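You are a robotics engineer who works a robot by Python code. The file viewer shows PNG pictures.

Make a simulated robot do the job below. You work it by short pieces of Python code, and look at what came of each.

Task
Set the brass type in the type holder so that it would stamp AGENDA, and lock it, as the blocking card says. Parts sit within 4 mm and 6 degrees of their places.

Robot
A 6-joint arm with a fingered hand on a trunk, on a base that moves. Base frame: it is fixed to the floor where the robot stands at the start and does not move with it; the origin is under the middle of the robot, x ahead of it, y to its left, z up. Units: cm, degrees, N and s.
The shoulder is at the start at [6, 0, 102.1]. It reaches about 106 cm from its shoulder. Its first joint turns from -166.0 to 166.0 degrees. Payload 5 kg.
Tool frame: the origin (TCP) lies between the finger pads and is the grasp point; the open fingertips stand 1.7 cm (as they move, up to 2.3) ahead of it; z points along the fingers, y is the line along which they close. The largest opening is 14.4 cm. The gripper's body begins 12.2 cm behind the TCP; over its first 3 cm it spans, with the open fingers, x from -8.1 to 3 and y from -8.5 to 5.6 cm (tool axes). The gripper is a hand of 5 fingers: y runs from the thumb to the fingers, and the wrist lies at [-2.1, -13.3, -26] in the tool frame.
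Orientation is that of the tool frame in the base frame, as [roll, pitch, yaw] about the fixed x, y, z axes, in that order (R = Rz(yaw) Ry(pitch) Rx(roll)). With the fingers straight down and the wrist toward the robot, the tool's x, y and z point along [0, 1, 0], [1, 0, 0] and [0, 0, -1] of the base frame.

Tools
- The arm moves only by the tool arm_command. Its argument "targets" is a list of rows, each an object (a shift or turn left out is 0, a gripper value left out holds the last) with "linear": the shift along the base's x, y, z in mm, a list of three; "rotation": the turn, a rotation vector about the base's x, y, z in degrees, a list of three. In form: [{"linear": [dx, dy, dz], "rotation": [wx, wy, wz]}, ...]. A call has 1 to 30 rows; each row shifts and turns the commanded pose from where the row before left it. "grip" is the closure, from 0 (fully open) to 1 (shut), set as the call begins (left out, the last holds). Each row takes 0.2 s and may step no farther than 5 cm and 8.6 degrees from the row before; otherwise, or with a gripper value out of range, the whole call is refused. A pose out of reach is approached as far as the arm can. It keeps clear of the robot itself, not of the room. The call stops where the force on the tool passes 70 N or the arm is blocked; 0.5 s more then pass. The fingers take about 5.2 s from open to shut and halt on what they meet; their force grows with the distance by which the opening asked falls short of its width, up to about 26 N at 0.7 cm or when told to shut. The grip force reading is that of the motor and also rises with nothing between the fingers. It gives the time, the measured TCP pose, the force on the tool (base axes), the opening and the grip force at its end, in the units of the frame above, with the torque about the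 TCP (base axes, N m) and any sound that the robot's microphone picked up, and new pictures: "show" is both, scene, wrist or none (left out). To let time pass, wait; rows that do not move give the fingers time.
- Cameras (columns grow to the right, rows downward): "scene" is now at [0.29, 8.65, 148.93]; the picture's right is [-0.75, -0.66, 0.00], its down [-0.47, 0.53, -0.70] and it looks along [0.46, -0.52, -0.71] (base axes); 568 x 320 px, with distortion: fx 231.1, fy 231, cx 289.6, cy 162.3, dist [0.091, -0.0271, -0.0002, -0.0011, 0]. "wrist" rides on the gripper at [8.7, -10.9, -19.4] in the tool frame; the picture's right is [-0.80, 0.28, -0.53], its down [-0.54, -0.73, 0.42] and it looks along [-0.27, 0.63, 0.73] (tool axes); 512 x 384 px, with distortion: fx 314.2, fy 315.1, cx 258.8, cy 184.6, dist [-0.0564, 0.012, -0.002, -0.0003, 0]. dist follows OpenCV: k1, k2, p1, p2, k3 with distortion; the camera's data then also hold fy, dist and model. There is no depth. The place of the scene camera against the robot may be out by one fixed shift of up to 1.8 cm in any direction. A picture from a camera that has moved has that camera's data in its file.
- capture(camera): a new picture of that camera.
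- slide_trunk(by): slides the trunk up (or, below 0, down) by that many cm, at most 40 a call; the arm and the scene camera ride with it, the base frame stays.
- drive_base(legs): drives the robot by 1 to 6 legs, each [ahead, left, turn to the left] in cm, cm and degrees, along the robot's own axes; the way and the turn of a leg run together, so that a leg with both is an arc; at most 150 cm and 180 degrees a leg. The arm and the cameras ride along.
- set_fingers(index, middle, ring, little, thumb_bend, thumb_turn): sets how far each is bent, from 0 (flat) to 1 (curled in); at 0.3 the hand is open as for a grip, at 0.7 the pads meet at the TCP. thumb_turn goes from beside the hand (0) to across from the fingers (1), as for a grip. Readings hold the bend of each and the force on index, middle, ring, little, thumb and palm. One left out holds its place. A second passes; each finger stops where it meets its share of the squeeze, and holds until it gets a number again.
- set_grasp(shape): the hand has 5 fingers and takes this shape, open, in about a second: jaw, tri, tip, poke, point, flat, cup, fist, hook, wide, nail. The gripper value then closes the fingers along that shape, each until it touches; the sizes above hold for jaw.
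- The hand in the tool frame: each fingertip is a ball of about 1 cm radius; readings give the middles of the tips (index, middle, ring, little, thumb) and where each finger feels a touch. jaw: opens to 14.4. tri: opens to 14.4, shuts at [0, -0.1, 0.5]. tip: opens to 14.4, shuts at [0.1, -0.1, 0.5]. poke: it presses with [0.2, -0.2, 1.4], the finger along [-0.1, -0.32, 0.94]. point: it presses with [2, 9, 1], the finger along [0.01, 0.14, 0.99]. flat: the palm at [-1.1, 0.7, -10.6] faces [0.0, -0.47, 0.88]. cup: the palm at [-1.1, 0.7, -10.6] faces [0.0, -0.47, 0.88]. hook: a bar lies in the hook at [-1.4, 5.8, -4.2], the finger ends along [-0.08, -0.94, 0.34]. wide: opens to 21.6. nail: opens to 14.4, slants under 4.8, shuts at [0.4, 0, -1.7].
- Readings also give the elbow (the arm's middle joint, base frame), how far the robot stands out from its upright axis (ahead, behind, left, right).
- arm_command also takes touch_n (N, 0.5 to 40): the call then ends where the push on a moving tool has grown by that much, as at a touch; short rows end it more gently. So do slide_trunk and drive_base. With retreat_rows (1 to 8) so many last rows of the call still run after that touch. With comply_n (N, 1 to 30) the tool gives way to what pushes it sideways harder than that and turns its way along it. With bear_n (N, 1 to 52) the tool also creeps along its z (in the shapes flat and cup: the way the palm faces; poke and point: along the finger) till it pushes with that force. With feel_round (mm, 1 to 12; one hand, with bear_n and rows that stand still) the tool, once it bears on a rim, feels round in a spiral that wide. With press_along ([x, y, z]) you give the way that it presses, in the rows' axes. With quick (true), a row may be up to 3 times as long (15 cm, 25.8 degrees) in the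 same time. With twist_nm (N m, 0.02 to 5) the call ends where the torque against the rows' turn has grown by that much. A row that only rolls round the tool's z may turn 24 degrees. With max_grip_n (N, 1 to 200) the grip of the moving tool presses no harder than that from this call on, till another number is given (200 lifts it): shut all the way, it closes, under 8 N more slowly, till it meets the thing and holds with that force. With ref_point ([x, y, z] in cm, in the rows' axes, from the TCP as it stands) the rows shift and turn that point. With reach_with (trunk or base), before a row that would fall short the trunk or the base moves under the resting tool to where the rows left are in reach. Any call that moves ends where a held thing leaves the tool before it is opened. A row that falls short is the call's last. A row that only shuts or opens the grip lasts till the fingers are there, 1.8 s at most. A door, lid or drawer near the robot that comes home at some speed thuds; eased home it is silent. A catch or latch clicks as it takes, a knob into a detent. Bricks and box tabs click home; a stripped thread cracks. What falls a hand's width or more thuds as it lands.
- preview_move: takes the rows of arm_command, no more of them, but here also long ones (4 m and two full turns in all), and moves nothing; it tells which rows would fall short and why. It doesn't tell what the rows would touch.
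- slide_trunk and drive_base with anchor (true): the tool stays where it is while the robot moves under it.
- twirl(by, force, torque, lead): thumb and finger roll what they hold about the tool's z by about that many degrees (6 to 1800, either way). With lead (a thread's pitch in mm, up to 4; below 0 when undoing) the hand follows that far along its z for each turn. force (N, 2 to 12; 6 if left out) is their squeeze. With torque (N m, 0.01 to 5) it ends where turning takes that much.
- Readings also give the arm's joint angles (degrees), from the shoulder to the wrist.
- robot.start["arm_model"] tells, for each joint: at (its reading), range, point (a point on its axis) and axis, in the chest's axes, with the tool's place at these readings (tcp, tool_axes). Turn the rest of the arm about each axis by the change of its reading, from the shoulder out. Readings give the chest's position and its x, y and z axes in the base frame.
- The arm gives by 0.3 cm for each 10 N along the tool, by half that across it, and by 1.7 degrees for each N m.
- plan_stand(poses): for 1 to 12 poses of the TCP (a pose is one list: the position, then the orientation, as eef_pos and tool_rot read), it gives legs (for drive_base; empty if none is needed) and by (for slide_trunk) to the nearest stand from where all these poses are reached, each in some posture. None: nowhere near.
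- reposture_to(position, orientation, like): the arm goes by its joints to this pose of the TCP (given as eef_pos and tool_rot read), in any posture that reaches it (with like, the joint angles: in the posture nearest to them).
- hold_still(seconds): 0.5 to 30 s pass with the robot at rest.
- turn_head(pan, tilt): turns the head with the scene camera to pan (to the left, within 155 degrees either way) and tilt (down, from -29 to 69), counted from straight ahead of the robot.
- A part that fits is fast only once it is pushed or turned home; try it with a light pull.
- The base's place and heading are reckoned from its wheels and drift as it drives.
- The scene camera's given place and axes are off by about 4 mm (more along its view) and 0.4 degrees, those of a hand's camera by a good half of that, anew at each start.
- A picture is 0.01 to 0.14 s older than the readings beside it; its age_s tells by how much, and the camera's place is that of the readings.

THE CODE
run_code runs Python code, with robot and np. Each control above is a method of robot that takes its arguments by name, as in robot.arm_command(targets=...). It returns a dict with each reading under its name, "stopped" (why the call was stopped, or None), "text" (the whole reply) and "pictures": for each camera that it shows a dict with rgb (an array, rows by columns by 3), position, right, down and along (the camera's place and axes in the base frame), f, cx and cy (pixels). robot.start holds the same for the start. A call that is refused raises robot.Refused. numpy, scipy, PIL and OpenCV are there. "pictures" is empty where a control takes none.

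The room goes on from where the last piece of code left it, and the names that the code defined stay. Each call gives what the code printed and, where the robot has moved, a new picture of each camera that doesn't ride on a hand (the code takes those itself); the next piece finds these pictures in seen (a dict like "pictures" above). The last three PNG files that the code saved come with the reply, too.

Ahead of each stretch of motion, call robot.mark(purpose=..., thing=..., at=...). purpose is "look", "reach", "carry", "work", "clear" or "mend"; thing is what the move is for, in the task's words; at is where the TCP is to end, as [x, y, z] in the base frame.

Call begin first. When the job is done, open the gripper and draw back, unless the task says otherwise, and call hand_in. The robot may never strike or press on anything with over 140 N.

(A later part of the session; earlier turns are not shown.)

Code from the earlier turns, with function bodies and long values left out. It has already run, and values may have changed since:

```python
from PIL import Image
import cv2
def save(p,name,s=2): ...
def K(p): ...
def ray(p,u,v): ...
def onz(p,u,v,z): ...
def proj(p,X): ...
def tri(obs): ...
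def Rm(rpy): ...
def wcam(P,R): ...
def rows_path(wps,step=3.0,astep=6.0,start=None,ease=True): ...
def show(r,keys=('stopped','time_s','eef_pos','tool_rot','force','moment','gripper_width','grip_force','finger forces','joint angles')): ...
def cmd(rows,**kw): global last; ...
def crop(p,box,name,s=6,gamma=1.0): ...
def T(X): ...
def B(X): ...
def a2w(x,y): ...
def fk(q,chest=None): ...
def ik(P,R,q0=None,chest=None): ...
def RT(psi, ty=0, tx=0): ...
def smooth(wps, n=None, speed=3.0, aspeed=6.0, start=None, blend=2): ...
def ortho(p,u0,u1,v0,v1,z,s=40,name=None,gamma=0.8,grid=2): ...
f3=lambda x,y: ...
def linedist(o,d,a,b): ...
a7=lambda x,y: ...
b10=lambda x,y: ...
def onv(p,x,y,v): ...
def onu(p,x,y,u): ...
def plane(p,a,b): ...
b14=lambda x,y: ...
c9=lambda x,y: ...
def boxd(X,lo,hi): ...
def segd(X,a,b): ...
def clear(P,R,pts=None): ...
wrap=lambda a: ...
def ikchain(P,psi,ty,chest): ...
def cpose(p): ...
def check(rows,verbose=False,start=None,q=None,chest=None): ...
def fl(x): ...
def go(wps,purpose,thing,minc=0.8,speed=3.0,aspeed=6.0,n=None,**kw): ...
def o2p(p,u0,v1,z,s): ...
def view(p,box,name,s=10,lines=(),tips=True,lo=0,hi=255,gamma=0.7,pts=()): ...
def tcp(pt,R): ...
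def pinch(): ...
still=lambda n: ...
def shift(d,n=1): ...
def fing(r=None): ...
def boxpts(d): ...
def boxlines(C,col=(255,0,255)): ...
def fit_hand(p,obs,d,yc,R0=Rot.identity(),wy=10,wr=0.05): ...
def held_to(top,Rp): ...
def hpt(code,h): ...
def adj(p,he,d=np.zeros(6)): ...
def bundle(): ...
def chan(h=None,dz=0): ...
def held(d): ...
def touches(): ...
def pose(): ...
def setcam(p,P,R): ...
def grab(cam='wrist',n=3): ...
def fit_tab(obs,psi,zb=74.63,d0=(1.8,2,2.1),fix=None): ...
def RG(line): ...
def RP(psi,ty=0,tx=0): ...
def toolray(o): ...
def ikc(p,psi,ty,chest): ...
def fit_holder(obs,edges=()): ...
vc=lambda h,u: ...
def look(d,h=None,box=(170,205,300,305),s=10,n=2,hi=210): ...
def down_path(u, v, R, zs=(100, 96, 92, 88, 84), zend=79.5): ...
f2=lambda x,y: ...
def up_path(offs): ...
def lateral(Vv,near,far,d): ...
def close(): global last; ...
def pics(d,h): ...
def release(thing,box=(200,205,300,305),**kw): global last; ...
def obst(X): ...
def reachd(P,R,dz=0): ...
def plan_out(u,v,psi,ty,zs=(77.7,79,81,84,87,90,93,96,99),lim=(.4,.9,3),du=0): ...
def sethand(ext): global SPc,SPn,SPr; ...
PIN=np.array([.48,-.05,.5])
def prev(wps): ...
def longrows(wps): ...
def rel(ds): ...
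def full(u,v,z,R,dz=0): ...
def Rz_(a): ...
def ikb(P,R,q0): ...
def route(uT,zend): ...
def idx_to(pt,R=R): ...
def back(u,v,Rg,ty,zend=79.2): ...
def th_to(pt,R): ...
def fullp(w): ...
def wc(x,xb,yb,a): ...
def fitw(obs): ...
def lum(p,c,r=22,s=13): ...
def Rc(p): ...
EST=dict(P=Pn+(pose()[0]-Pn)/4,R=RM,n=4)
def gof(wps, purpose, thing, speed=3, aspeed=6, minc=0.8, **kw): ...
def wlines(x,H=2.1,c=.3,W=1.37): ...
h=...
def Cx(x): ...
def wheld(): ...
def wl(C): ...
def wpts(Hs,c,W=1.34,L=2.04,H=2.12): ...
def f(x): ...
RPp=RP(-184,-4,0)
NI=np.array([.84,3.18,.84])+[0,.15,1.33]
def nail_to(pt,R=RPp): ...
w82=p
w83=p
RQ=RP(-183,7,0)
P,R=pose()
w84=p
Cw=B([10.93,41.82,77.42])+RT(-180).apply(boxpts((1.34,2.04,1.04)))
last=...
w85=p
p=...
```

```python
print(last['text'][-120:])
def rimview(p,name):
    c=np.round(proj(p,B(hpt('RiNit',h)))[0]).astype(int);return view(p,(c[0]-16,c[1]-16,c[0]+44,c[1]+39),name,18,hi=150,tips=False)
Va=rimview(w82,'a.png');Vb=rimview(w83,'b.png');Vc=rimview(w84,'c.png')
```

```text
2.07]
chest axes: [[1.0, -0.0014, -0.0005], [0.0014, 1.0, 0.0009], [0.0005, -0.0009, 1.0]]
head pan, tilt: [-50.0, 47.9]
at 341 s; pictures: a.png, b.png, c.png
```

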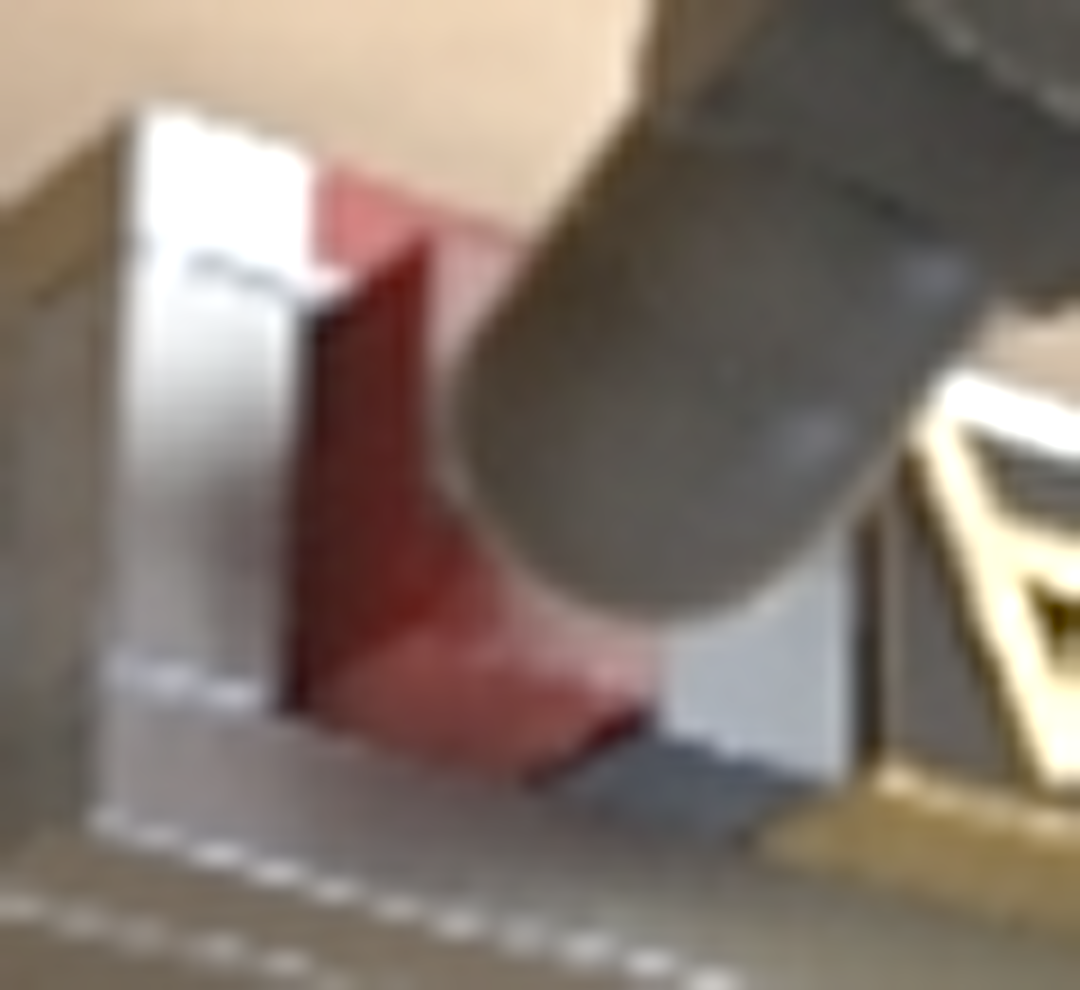

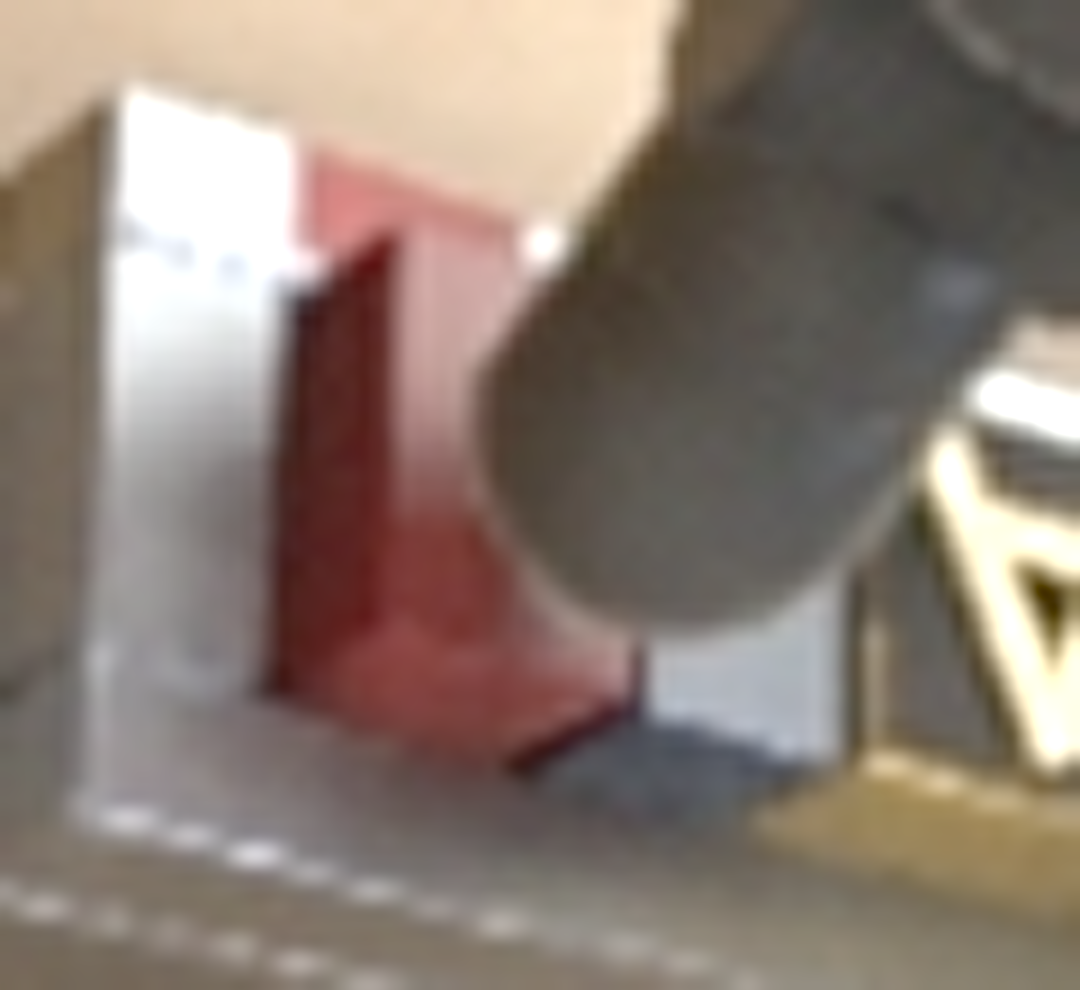

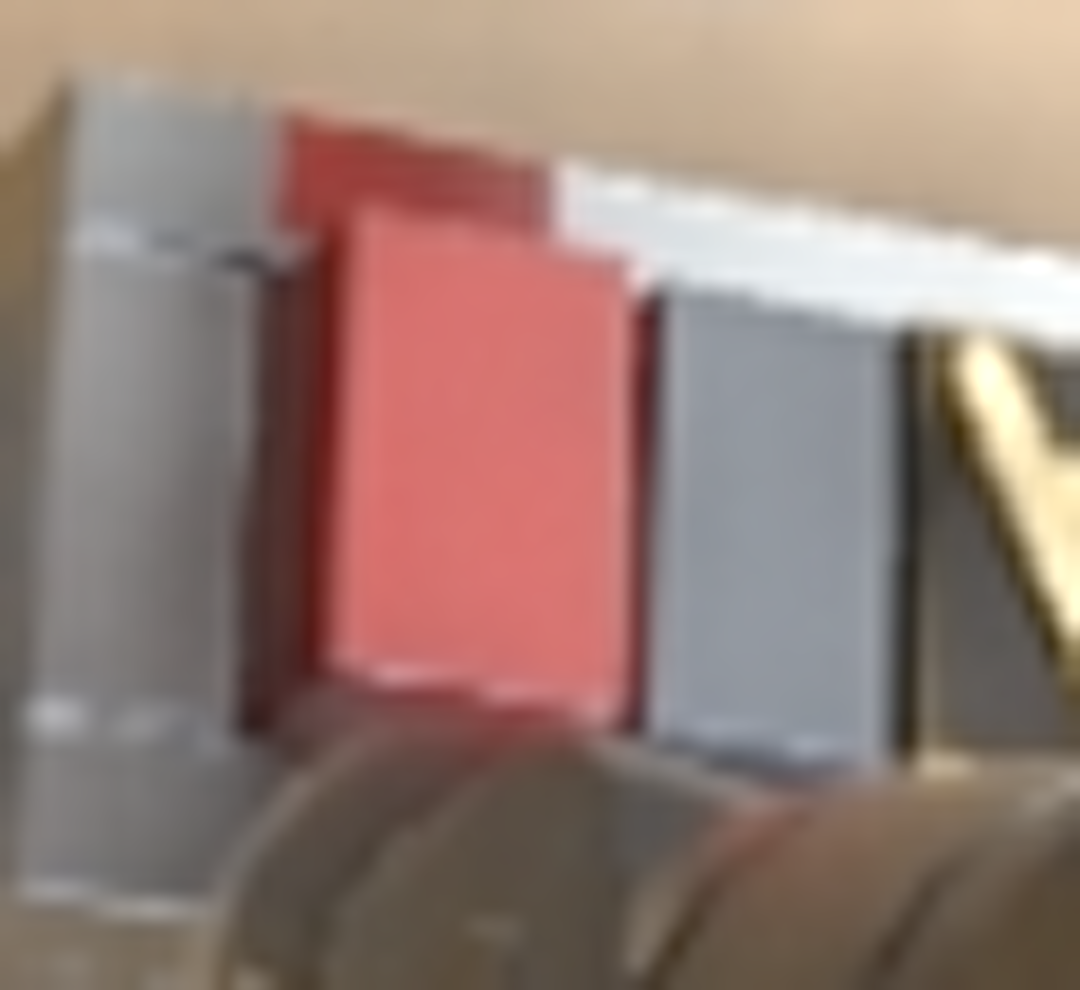

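```python
p=grab(n=4)
Image.fromarray(np.clip(p['rgb'],0,255).astype(np.uint8)).resize((1024,768),Image.BICUBIC).save('a.png')
c=np.round(proj(p,B(np.array([[11.0,41.8,77.0]])))[0]).astype(int);print(c)
view(p,(c[0]-45,c[1]-40,c[0]+55,c[1]+40),'b.png',10,hi=200,tips=False)
ps=grab('scene',n=4)
c=np.round(proj(ps,B(np.array([[6.0,41.8,77.0]])))[0]).astype(int);print(c)
view(ps,(c[0]-50,c[1]-35,c[0]+50,c[1]+35),'c.png',10,hi=255,tips=False)
print(pinch(), NI, PIN)
```

```text
[241 255]
[306 188]
[11.   41.82 77.91] [0.84 3.33 2.17] [ 0.48 -0.05  0.5 ]
at 341 s; pictures: a.png, b.png, c.png
```

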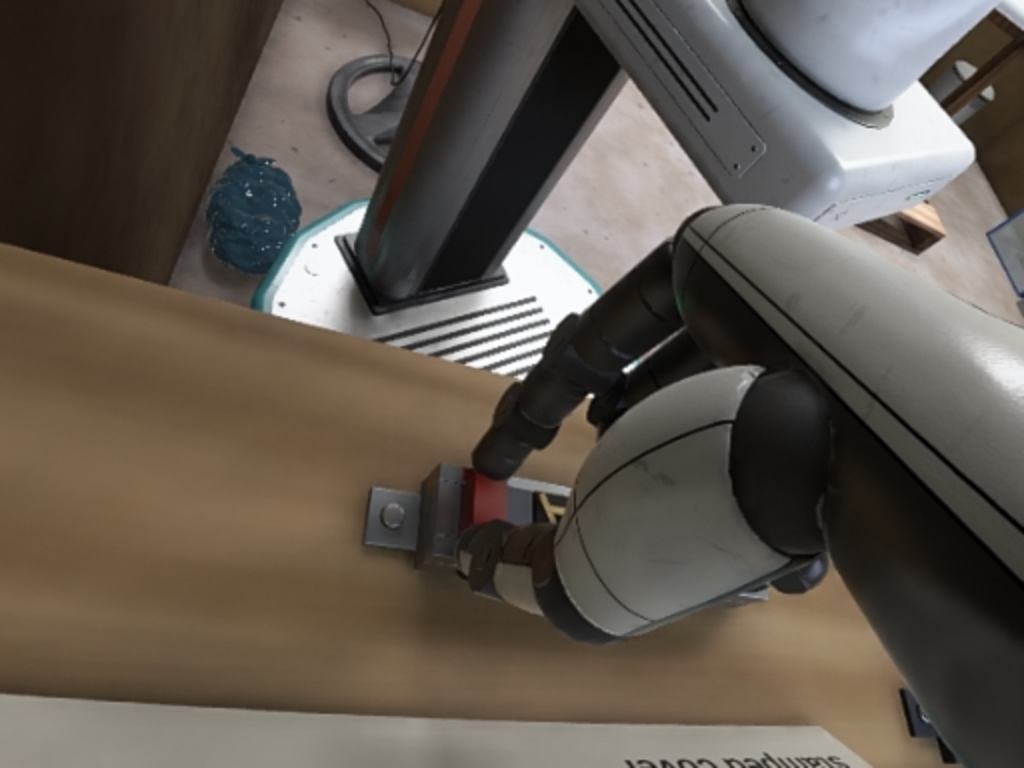

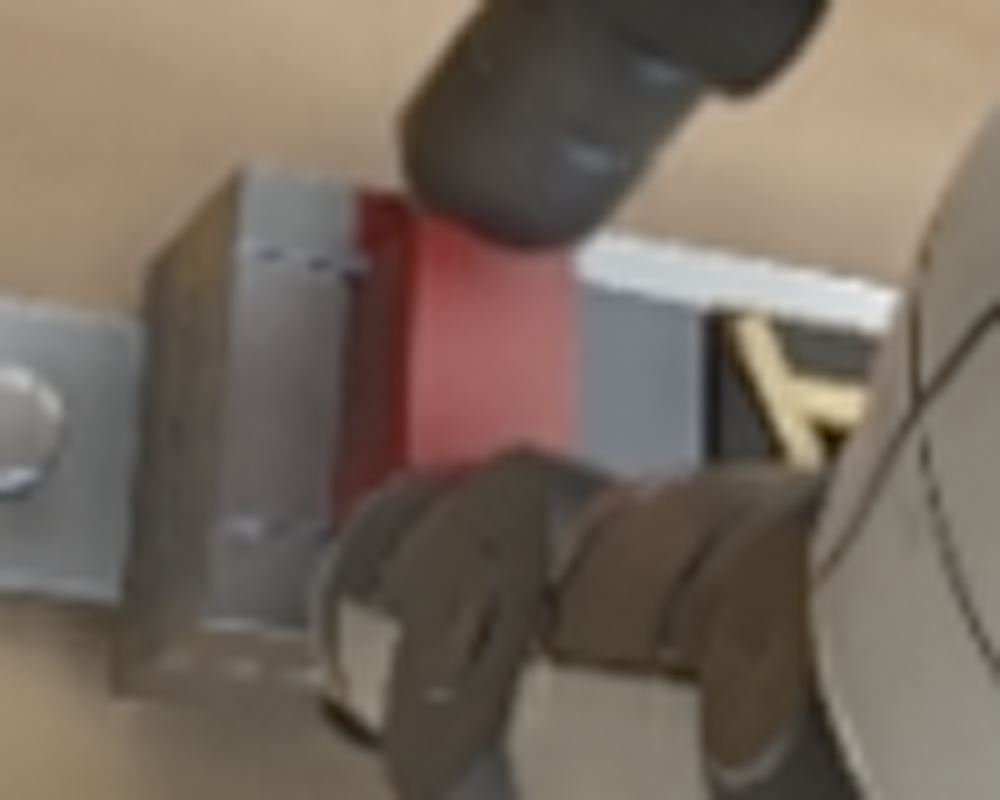

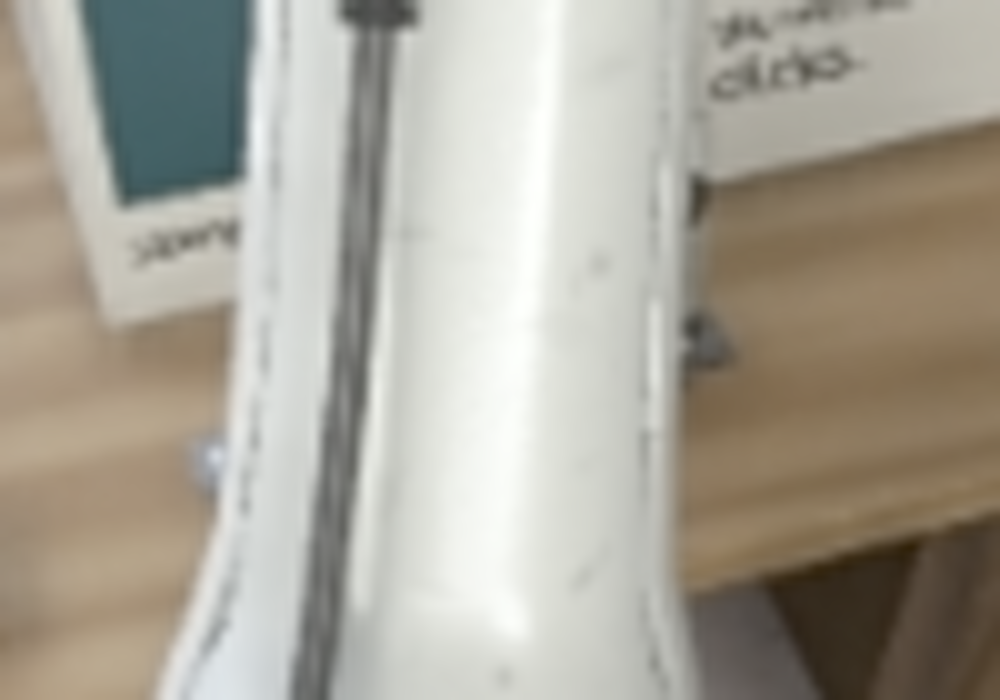

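```python
P,R=pose()
robot.mark(purpose='mend',thing='red wedge',at=fl(P+[0,0,0.65]))
r=cmd(rel([(0,0,0.22),(0,0,0.22),(0,0,0.21)]))
fing();print(pinch(),last.get('heard'))
p=grab(n=4)
c=np.round(proj(p,B(np.array([[11.0,41.8,77.0]])))[0]).astype(int);print(c)
view(p,(c[0]-45,c[1]-40,c[0]+55,c[1]+40),'b.png',10,hi=200,tips=False)
```

```text
{'stopped': None, 'time_s': 341.6, 'eef_pos': [29.39, -31.87, 79.02], 'tool_rot': [-178.9, -6.7, -141.6], 'force': [-0.3, -0.9, 0.8], 'moment': [0.01, 0.01, 0.0], 'gripper_width': 2.37, 'grip_force': 2.7, 'finger forces': [3.0, 0.0, 0.1, 0.0, 3.1, 0.0], 'joint angles': [55.0, 32.9, 0.0, 99.5, -38.5, 100.3, 151.1]}
t 341.6 w 2.37 gf 2.7 [0.64, 0.97, 0.97, 0.97, 0.67, 1.0] [3.0, 0.0, 0.1, 0.0, 3.1, 0.0] [0.88, 1.95, 0.68] [-1.41, -1.42, -7.49] [0.13, -1.85, 0.43] [[0.74, 1.09, 0.62], None, None, None, [0.32, -1.05, 0.68]]
[10.95 41.93 78.51] None
[238 256]
at 342 s; pictures: scene, b.png
```

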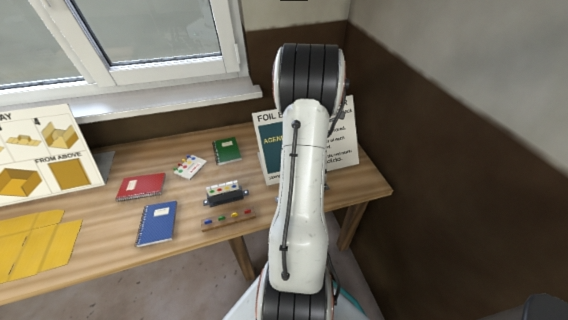

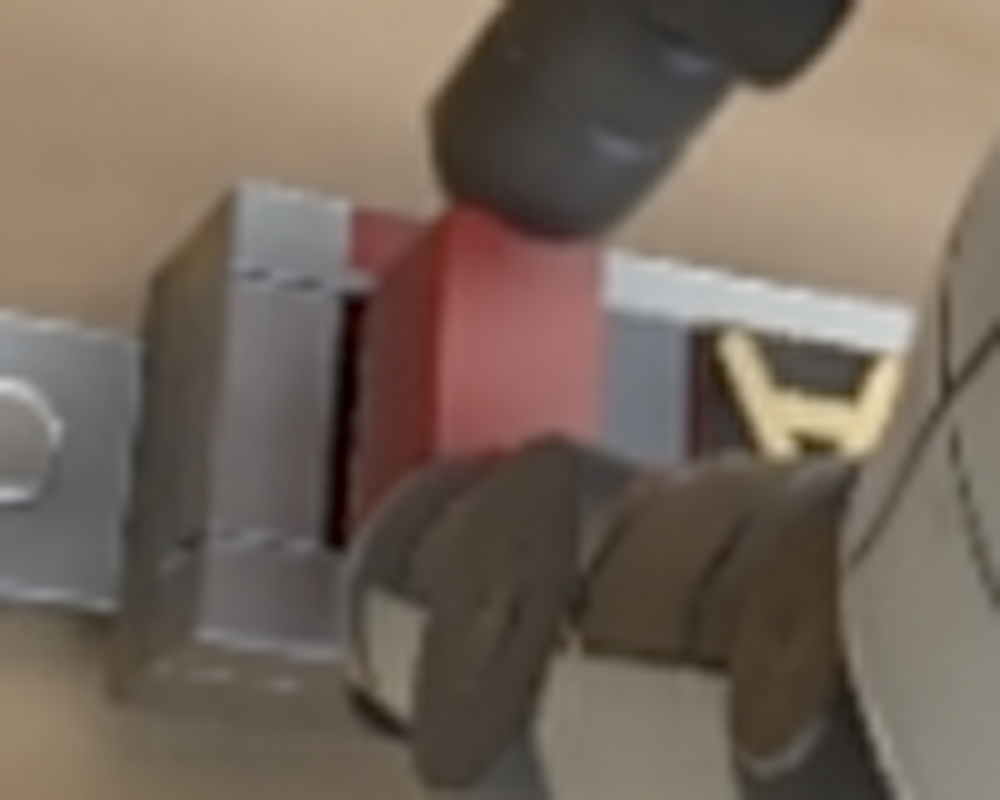

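```python
P,R=pose()
robot.mark(purpose='mend',thing='red wedge',at=fl(P+[0,0,-0.85]))
r=cmd(rel([(0,0,-0.25),(0,0,-0.25),(0,0,-0.2),(0,0,-0.15)]),touch_n=3)
fing();print(pinch(),last.get('heard'))
p=grab(n=4)
c=np.round(proj(p,B(np.array([[11.0,41.8,77.0]])))[0]).astype(int);print(c)
view(p,(c[0]-45,c[1]-40,c[0]+55,c[1]+40),'b.png',10,hi=200,tips=False)
print([l for l in last['text'].split('\n') if 'heard' in l])
```

```text
{'stopped': None, 'time_s': 342.8, 'eef_pos': [29.26, -31.75, 78.17], 'tool_rot': [-178.9, -6.7, -141.6], 'force': [1.0, -0.6, 1.7], 'moment': [-0.04, -0.01, 0.03], 'gripper_width': 2.37, 'grip_force': 2.8, 'finger forces': [3.1, 0.0, 0.0, 0.0, 3.9, 0.0], 'joint angles': [55.1, 33.7, 0.0, 99.7, -38.1, 99.0, 151.7]}
t 342.8 w 2.37 gf 2.8 [0.64, 0.97, 0.97, 0.97, 0.67, 1.0] [3.1, 0.0, 0.0, 0.0, 3.9, 0.0] [0.88, 1.95, 0.68] [-1.41, -1.42, -7.49] [0.02, -1.88, 0.48] [[0.71, 1.22, 0.84], None, None, None, [0.18, -1.01, 0.57]]
[10.93 41.81 77.66] None
[241 254]
[]
at 343 s; pictures: scene, b.png
```

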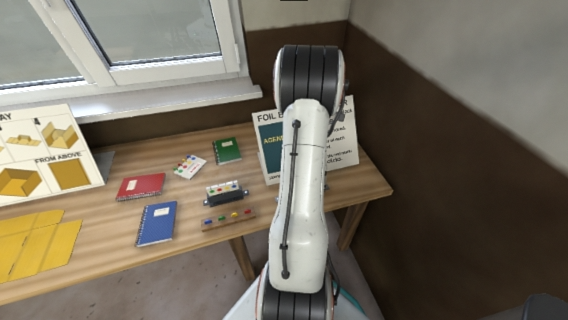

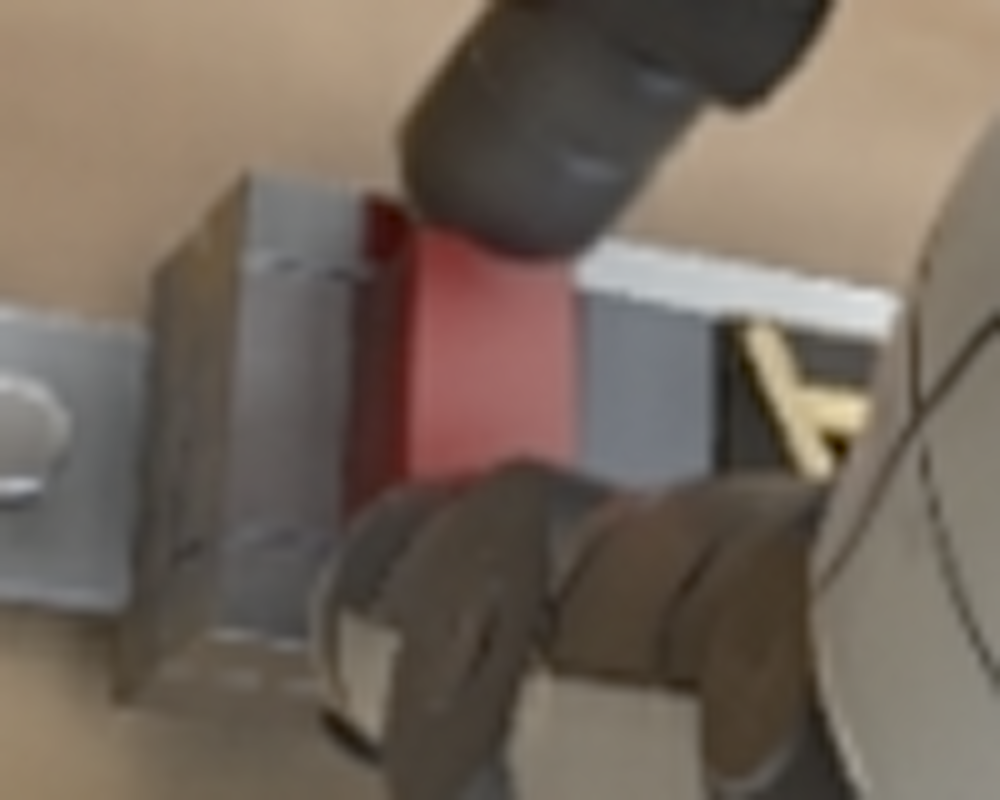

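```python
P,R=pose()
robot.mark(purpose='clear',thing='red wedge',at=fl(P))
last=robot.set_fingers(index=0.59,thumb_bend=0.63)
fing();print(pinch(),last['force'],[l for l in last['text'].split('\n') if 'heard' in l])
p=grab(n=4);pw0=p
c=np.round(proj(p,B(np.array([[11.0,41.8,77.0]])))[0]).astype(int);print(c)
view(p,(c[0]-45,c[1]-40,c[0]+55,c[1]+40),'b.png',10,hi=200,tips=False)
```

```text
t 344.1 w 4.06 gf 0.1 [0.58, 0.97, 0.97, 0.97, 0.63, 1.0] [0.1, 0.1, 0.0, 0.0, 0.0, 0.0] [0.85, 3.16, 0.61] [-1.41, -1.42, -7.49] [-0.01, -2.38, 0.38] None
[10.93 41.78 77.63] [0.3, 0.2, 0.4] []
[241 254]
at 344 s; pictures: scene, b.png
```

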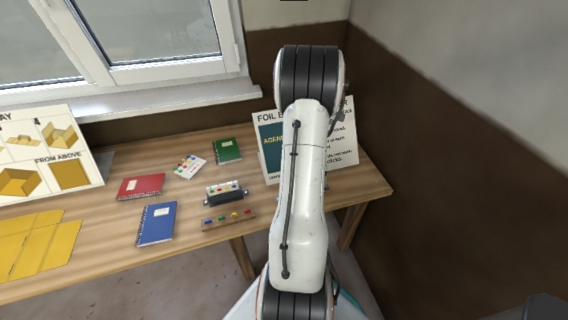

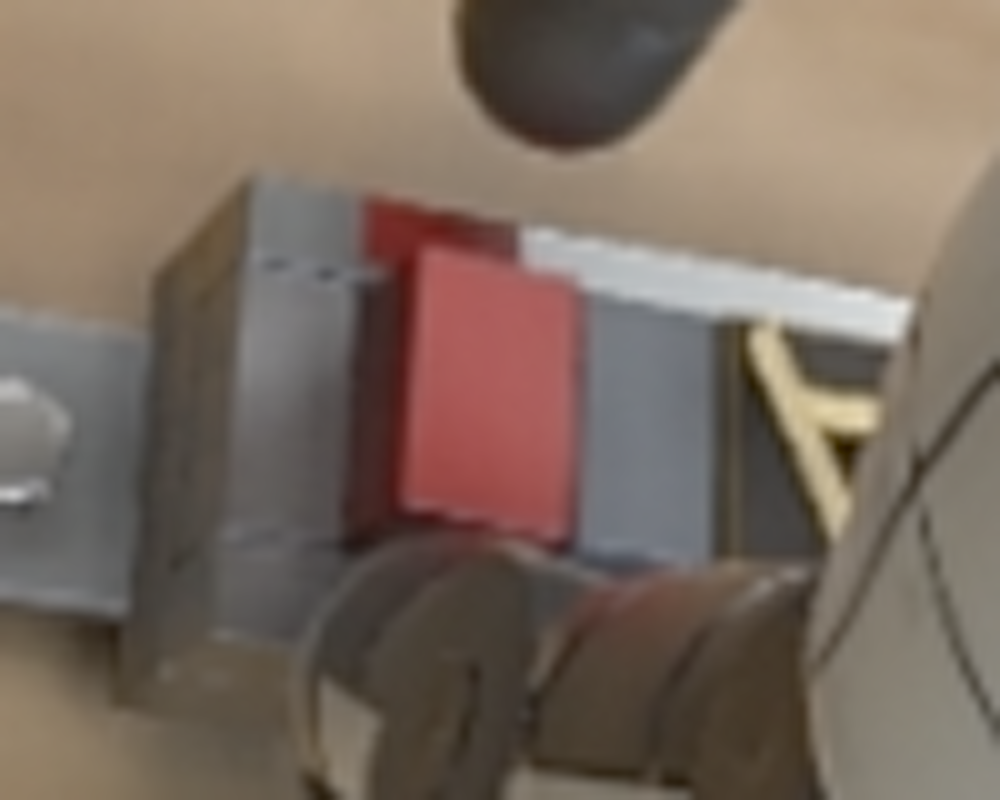

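```python
f=view(pw0,(c[0]-45,c[1]-40,c[0]+55,c[1]+40),'b.png',10,hi=200,tips=False)
for z in (77.4,77.6,77.8):
    print(z,[np.round(onz(*f(x,y),z),2) for x,y in [(420,247),(583,280),(570,540),(402,508)]])
print('rim',[np.round(onz(*f(x,y),76.38),2) for x,y in [(250,177),(366,197),(522,228),(360,275),(345,545),(205,632)]])
print('S2',[np.round(onz(*f(x,y),77.18),2) for x,y in [(588,297),(716,320),(710,570),(580,548)]])
print(h, chan(h) if callable(chan) else None)
```

```text
77.4 [array([ 27.67, -32.07,  77.4 ]), array([ 28.44, -30.93,  77.4 ]), array([ 30.15, -32.12,  77.4 ]), array([ 29.36, -33.23,  77.4 ])]
77.6 [array([ 27.7 , -32.18,  77.6 ]), array([ 28.47, -31.05,  77.6 ]), array([ 30.15, -32.24,  77.6 ]), array([ 29.38, -33.33,  77.6 ])]
77.8 [array([ 27.73, -32.3 ,  77.8 ]), array([ 28.49, -31.18,  77.8 ]), array([ 30.16, -32.35,  77.8 ]), array([ 29.39, -33.44,  77.8 ])]
rim [array([ 26.45, -32.56,  76.38]), array([ 26.97, -31.72,  76.38]), array([ 27.73, -30.58,  76.38]), array([ 27.52, -32.1 ,  76.38]), array([ 29.34, -33.29,  76.38]), array([ 29.43, -34.6 ,  76.38])]
S2 [array([ 28.56, -30.83,  77.18]), array([ 29.17, -29.88,  77.18]), array([ 30.85, -31.05,  77.18]), array([ 30.23, -31.96,  77.18])]
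[ 4.17705242 41.85596344 -0.16478672 14.88926213  2.14        0.96213906
  0.78882614 76.38       75.2        74.        ] [(array([[ 35.86836948, -19.73320176,  76.38      ],
       [ 27.63640105, -32.13984606,  76.38      ],
       [ 29.41958   , -33.32300828,  76.38      ],
       [ 37.65154842, -20.91636398,  76.38      ],
       [ 35.86836948, -19.73320176,  76.38      ]]), (0, 255, 255)), (array([[ 35.74301826, -18.49536279,  76.38      ],
       [ 26.44715584, -32.50543336,  76.38      ],
       [ 29.54493121, -34.56084726,  76.38      ],
       [ 38.84079364, -20.55077668,  76.38      ],
       [ 35.74301826, -18.49536279,  76.38      ]]), (0, 255, 255))]
at 344 s; pictures: b.png
```

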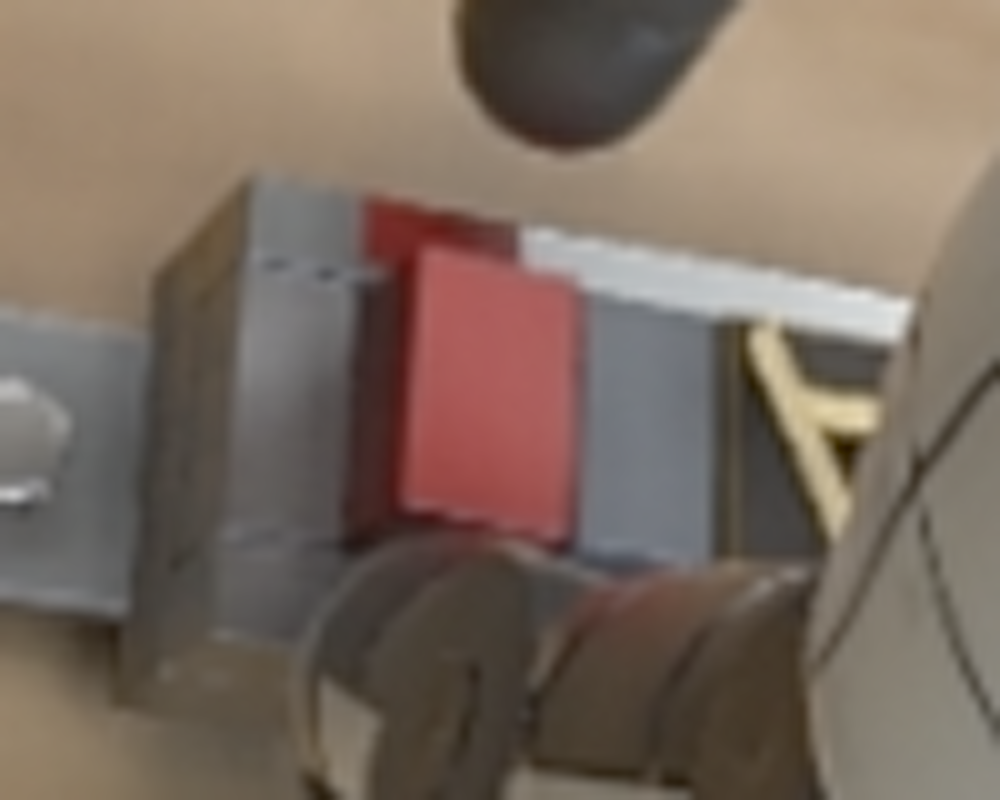

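```python
for z in (77.4,77.6):
    print(z,[np.round(T(onz(*f(x,y),z)),2) for x,y in [(420,247),(583,280),(570,540),(402,508)]])
print('rim',[np.round(T(onz(*f(x,y),76.38)),2) for x,y in [(250,177),(366,197),(522,228),(360,275),(345,545),(205,632)]])
P,R=pose();EST.update(P=P,R=R,n=1)
r=gof([(T(P)+[0,0,2],R), nail_to((10.6,41.82,78.7)), nail_to((10.6,41.82,77.3))],'reach','red wedge',touch_n=3.5)
fing();touches()
p=grab(n=4);pw1=p
c=np.round(proj(p,B(np.array([[11.0,41.8,77.0]])))[0]).astype(int);print(c)
view(p,(c[0]-45,c[1]-40,c[0]+55,c[1]+40),'b.png',10,hi=200,tips=False)
```

```text
77.4 [array([11.54, 40.75, 77.4 ]), array([10.16, 40.77, 77.4 ]), array([10.22, 42.85, 77.4 ]), array([11.58, 42.81, 77.4 ])]
77.6 [array([11.62, 40.84, 77.6 ]), array([10.25, 40.86, 77.6 ]), array([10.31, 42.92, 77.6 ]), array([11.66, 42.87, 77.6 ])]
rim [array([12.62, 40.  , 76.38]), array([11.64, 39.98, 76.38]), array([10.26, 39.98, 76.38]), array([11.65, 40.64, 76.38]), array([11.64, 42.82, 76.38]), array([12.69, 43.62, 76.38])]
rows 5 worst (2.8, 'card', 'tip', 4) end (2.8, 'card', 'tip') [ 59  39   0  88 -38 112 136]
{'stopped': None, 'time_s': 346.9, 'eef_pos': [31.74, -34.22, 79.41], 'tool_rot': [178.1, 3.3, -142.1], 'force': [0.3, 0.1, 0.9], 'moment': [0.02, 0.04, 0.03], 'gripper_width': 3.94, 'grip_force': 0.8, 'finger forces': [1.0, 0.0, 0.1, 0.0, 0.0, 0.1], 'joint angles': [58.7, 39.6, 0.0, 87.7, -38.1, 111.7, 136.1]}
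read-cmd [-0.05  0.1   0.  ]
t 346.9 w 3.94 gf 0.8 [0.59, 0.97, 0.97, 0.97, 0.63, 1.0] [1.0, 0.0, 0.1, 0.0, 0.0, 0.1] [0.91, 3.03, 0.59] [-1.41, -1.42, -7.49] [-0.01, -2.38, 0.38] [[1.36, 3.12, 1.79], None, None, None, None]
touch at [[11.16, 41.95, 77.65], None, None, None, None]
[238 220]
at 347 s; pictures: scene, b.png
```

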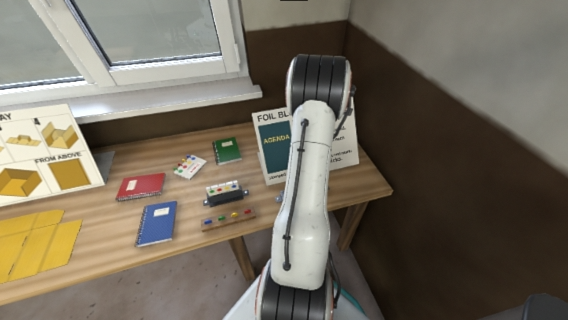

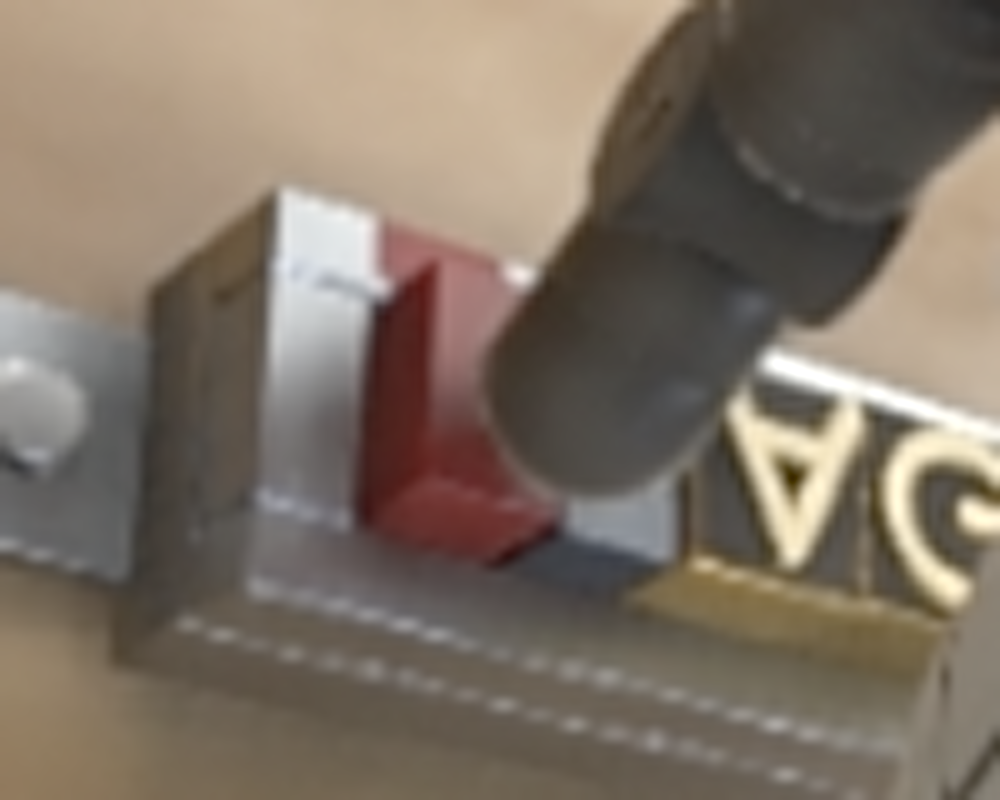

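```python
P,R=pose()
robot.mark(purpose='work',thing='red wedge',at=fl(P+[0,0,-0.4]))
r=cmd(rel([(0,0,0)]*9),bear_n=22,press_along=[0,0,-1])
print(last['text']);touches()
p=grab(n=4);pw2=p
c=np.round(proj(p,B(np.array([[11.0,41.8,77.0]])))[0]).astype(int);print(c)
view(p,(c[0]-45,c[1]-40,c[0]+55,c[1]+40),'b.png',10,hi=200,tips=False)
```

```text
{'stopped': None, 'time_s': 349.3, 'eef_pos': [31.88, -34.18, 79.08], 'tool_rot': [177.5, 2.9, -142.2], 'force': [1.1, 2.4, 19.3], 'moment': [0.31, 0.56, -0.08], 'gripper_width': 4.03, 'grip_force': 9.8, 'finger forces': [19.0, 0.1, 0.0, 0.0, 0.0, 0.1], 'joint angles': [58.5, 40.6, 0.0, 86.9, -38.6, 112.6, 136.4]}
time_s: 349.3
eef_pos: [31.88, -34.18, 79.08]
tool_rot: [177.5, 2.9, -142.2]
force: [1.1, 2.4, 19.3]
mean force: [-0.83, 0.69, 18.78]
moment: [0.31, 0.56, -0.08]
gripper_width: 4.03
grip_force: 9.8
shape: fingers
bend: [0.59, 0.97, 0.97, 0.97, 0.63, 1.0]
finger forces: [19.0, 0.1, 0.0, 0.0, 0.0, 0.1]
fingertips: [[1.08, 3.02, 0.58], [-1.41, -1.42, -7.49], [-3.56, -1.75, -8.23], [-4.98, -1.7, -8.9], [-0.01, -2.38, 0.38]]
touch: [[1.5, 3.12, 1.59], -, -, -, -]
joint angles: [58.5, 40.6, 0.0, 86.9, -38.6, 112.6, 136.4]
elbow: [23.2, -15.05, 126.16]
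joints allow a turn about the tool's z of: [50.0, -360.0]
trunk travel left (down, up): [-43.0, 16.0]
robot x, y, heading: [3.69, 6.65, -0.1]
stands out: [44.0, 31.9, 31.9, 59.4]
chest position: [3.57, 7.07, 102.05]
chest axes: [[1.0, -0.0011, -0.0002], [0.0011, 1.0, 0.0004], [0.0002, -0.0004, 1.0]]
head pan, tilt: [-50.0, 47.9]
heard: snap
touch at [[11.28, 41.92, 77.58], None, None, None, None]
[240 218]
at 349 s; pictures: scene, b.png
```

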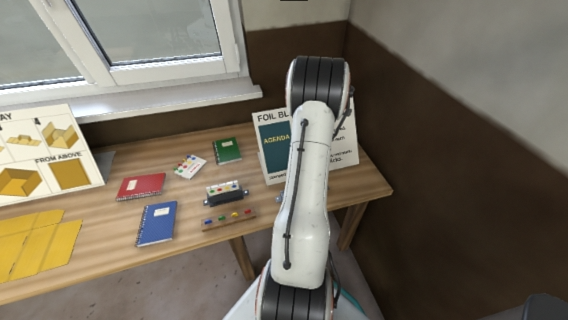

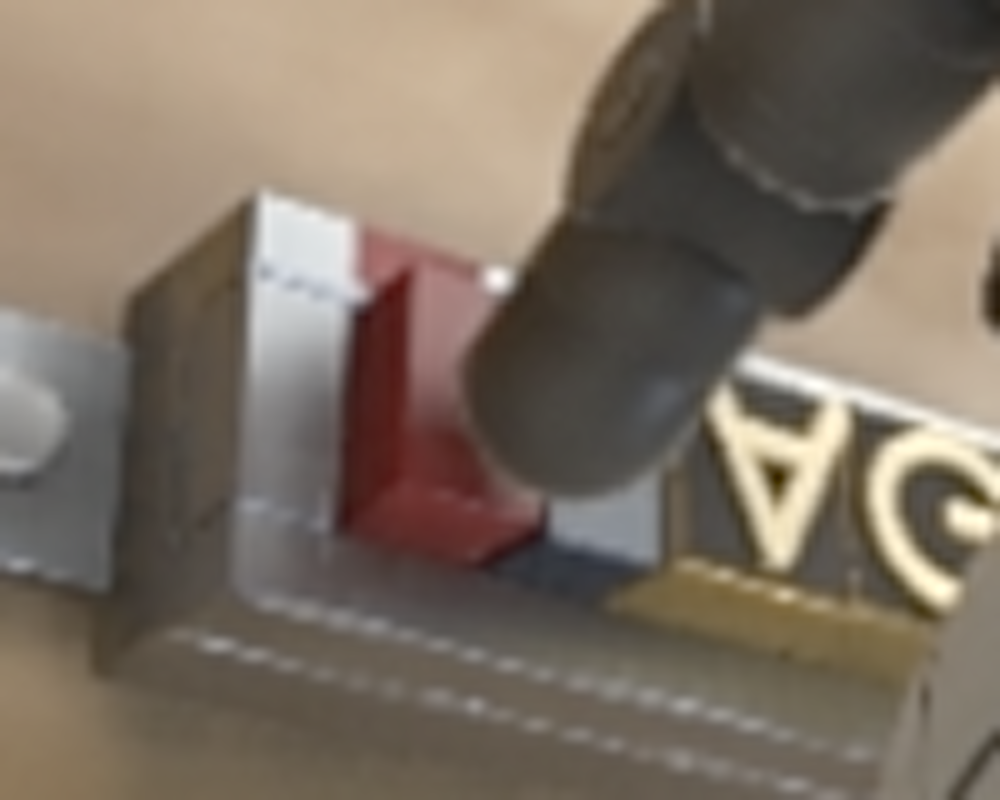

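```python
P,R=pose()
robot.mark(purpose='clear',thing='red wedge',at=fl(P+[0,0,1.3]))
r=cmd(rel([(0,0,0.4),(0,0,0.5),(0,0,0.5),(0,0,0.4)]))
fing();print([l for l in last['text'].split('\n') if 'heard' in l]);P,R=pose();print(T(P+R.apply(NI)))
p=grab(n=6);pw3=p
c=np.round(proj(p,B(np.array([[11.0,41.8,77.0]])))[0]).astype(int);print(c)
f3=view(p,(c[0]-45,c[1]-40,c[0]+55,c[1]+40),'b.png',10,hi=200,tips=False)
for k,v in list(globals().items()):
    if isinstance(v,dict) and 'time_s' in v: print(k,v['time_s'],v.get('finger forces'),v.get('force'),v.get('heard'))
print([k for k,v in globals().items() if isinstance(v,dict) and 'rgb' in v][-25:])
```

```text
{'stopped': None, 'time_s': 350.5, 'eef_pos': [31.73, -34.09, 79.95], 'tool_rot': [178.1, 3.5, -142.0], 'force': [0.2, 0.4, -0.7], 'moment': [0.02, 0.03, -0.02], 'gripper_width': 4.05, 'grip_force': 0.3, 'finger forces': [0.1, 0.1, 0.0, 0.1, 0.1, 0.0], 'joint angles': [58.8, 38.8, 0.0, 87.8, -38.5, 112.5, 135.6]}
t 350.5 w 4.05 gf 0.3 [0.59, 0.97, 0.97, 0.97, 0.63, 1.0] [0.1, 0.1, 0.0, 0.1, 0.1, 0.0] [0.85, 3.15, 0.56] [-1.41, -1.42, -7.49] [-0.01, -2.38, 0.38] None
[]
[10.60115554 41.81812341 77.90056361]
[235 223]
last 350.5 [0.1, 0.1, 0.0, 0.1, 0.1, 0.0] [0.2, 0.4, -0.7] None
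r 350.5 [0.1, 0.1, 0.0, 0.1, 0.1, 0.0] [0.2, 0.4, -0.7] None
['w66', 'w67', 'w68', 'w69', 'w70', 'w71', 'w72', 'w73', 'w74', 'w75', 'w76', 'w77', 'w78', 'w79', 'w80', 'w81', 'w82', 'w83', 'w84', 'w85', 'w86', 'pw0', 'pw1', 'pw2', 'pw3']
at 351 s; pictures: scene, b.png
```

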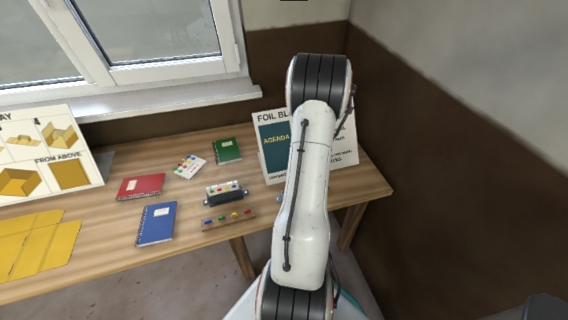

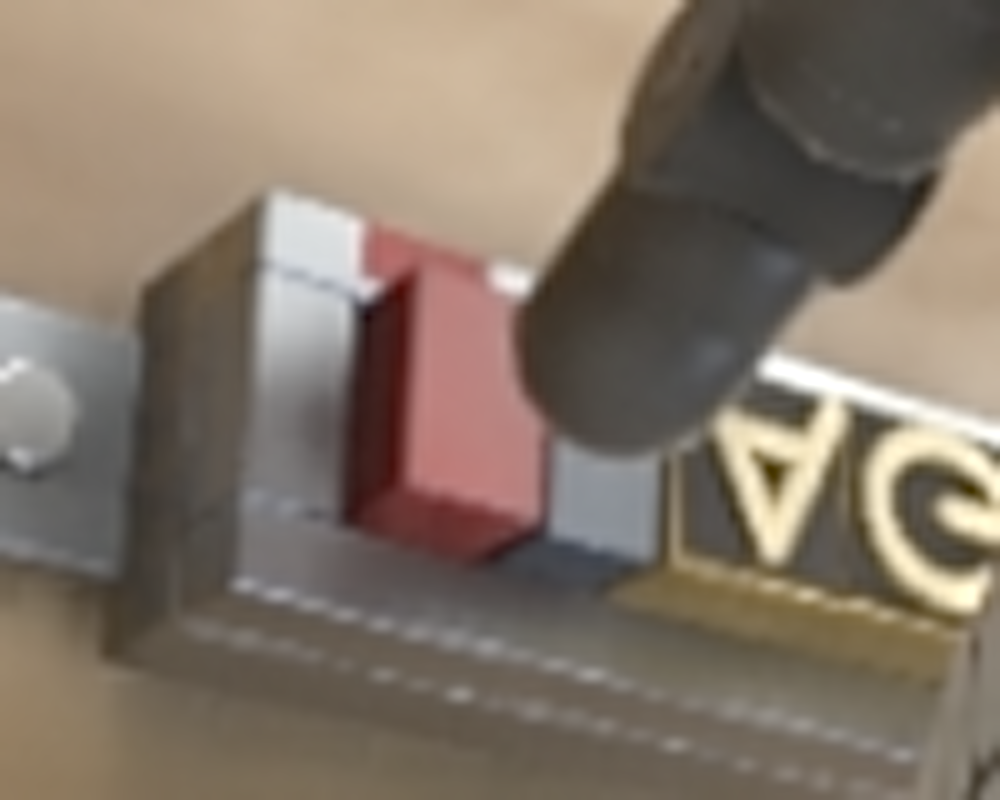

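```python
ims=[]
for n in ['w79','w80','w81','w82','w83','w84','w85','w86']:
    q=globals()[n];P_,R_=cpose(q)
    print(n,T(P_+R_.apply(PIN)).round(2),'idx',T(P_+R_.apply(q['tips'][0])).round(2),'th',T(P_+R_.apply(q['tips'][4])).round(2),q['tips'][0],q['tips'][4])
    c_=np.round(proj(q,B(np.array([[11.0,41.8,77.0]])))[0]).astype(int)
    view(q,(c_[0]-35,c_[1]-35,c_[0]+35,c_[1]+35),'t.png',6,hi=200,tips=False)
    a=np.array(Image.open('t.png'));cv2.putText(a,n,(5,20),0,0.7,(0,255,255),2);ims.append(a)
import os;os.remove('t.png')
Image.fromarray(np.vstack([np.hstack(ims[:4]),np.hstack(ims[4:])])).save('a.png')
print(list(w85.keys()))
```

```text
w79 [10.95 42.06 78.35] idx [10.83 40.24 78.16] th [11.07 43.85 78.35] [1.   1.68 0.77] [ 0.02 -1.79  0.41]
w80 [10.82 41.96 77.8 ] idx [10.7  40.15 77.61] th [10.95 43.76 77.8 ] [1.   1.68 0.77] [ 0.02 -1.79  0.41]
w81 [10.79 41.96 77.81] idx [10.06 38.78 77.77] th [11.09 44.42 77.7 ] [0.84 3.18 0.84] [ 0.   -2.48  0.45]
w82 [11.78 45.13 78.85] idx [11.23 42.13 78.91] th [12.11 47.59 78.85] [0.93 2.97 0.51] [ 0.   -2.48  0.45]
w83 [11.57 45.04 78.65] idx [10.94 42.2  78.66] th [11.91 47.5  78.63] [0.81 2.84 0.59] [ 0.   -2.48  0.45]
w84 [11.02 41.88 78.25] idx [10.4  38.5  78.09] th [11.32 44.34 78.29] [0.93 3.36 0.65] [ 0.   -2.48  0.45]
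w85 [11.07 41.83 77.59] idx [10.87 39.67 77.32] th [11.17 43.62 77.69] [0.93 2.07 0.78] [ 0.03 -1.79  0.38]
w86 [11.   41.82 77.91] idx [10.77 39.8  77.74] th [11.19 43.72 77.92] [0.88 1.95 0.68] [ 0.08 -1.91  0.48]
['position', 'right', 'down', 'along', 'f', 'cx', 'cy', 'fy', 'dist', 'model', 'age_s', 'rgb', 'P', 'R', 'tips', 'sd']
at 351 s; pictures: a.png
```

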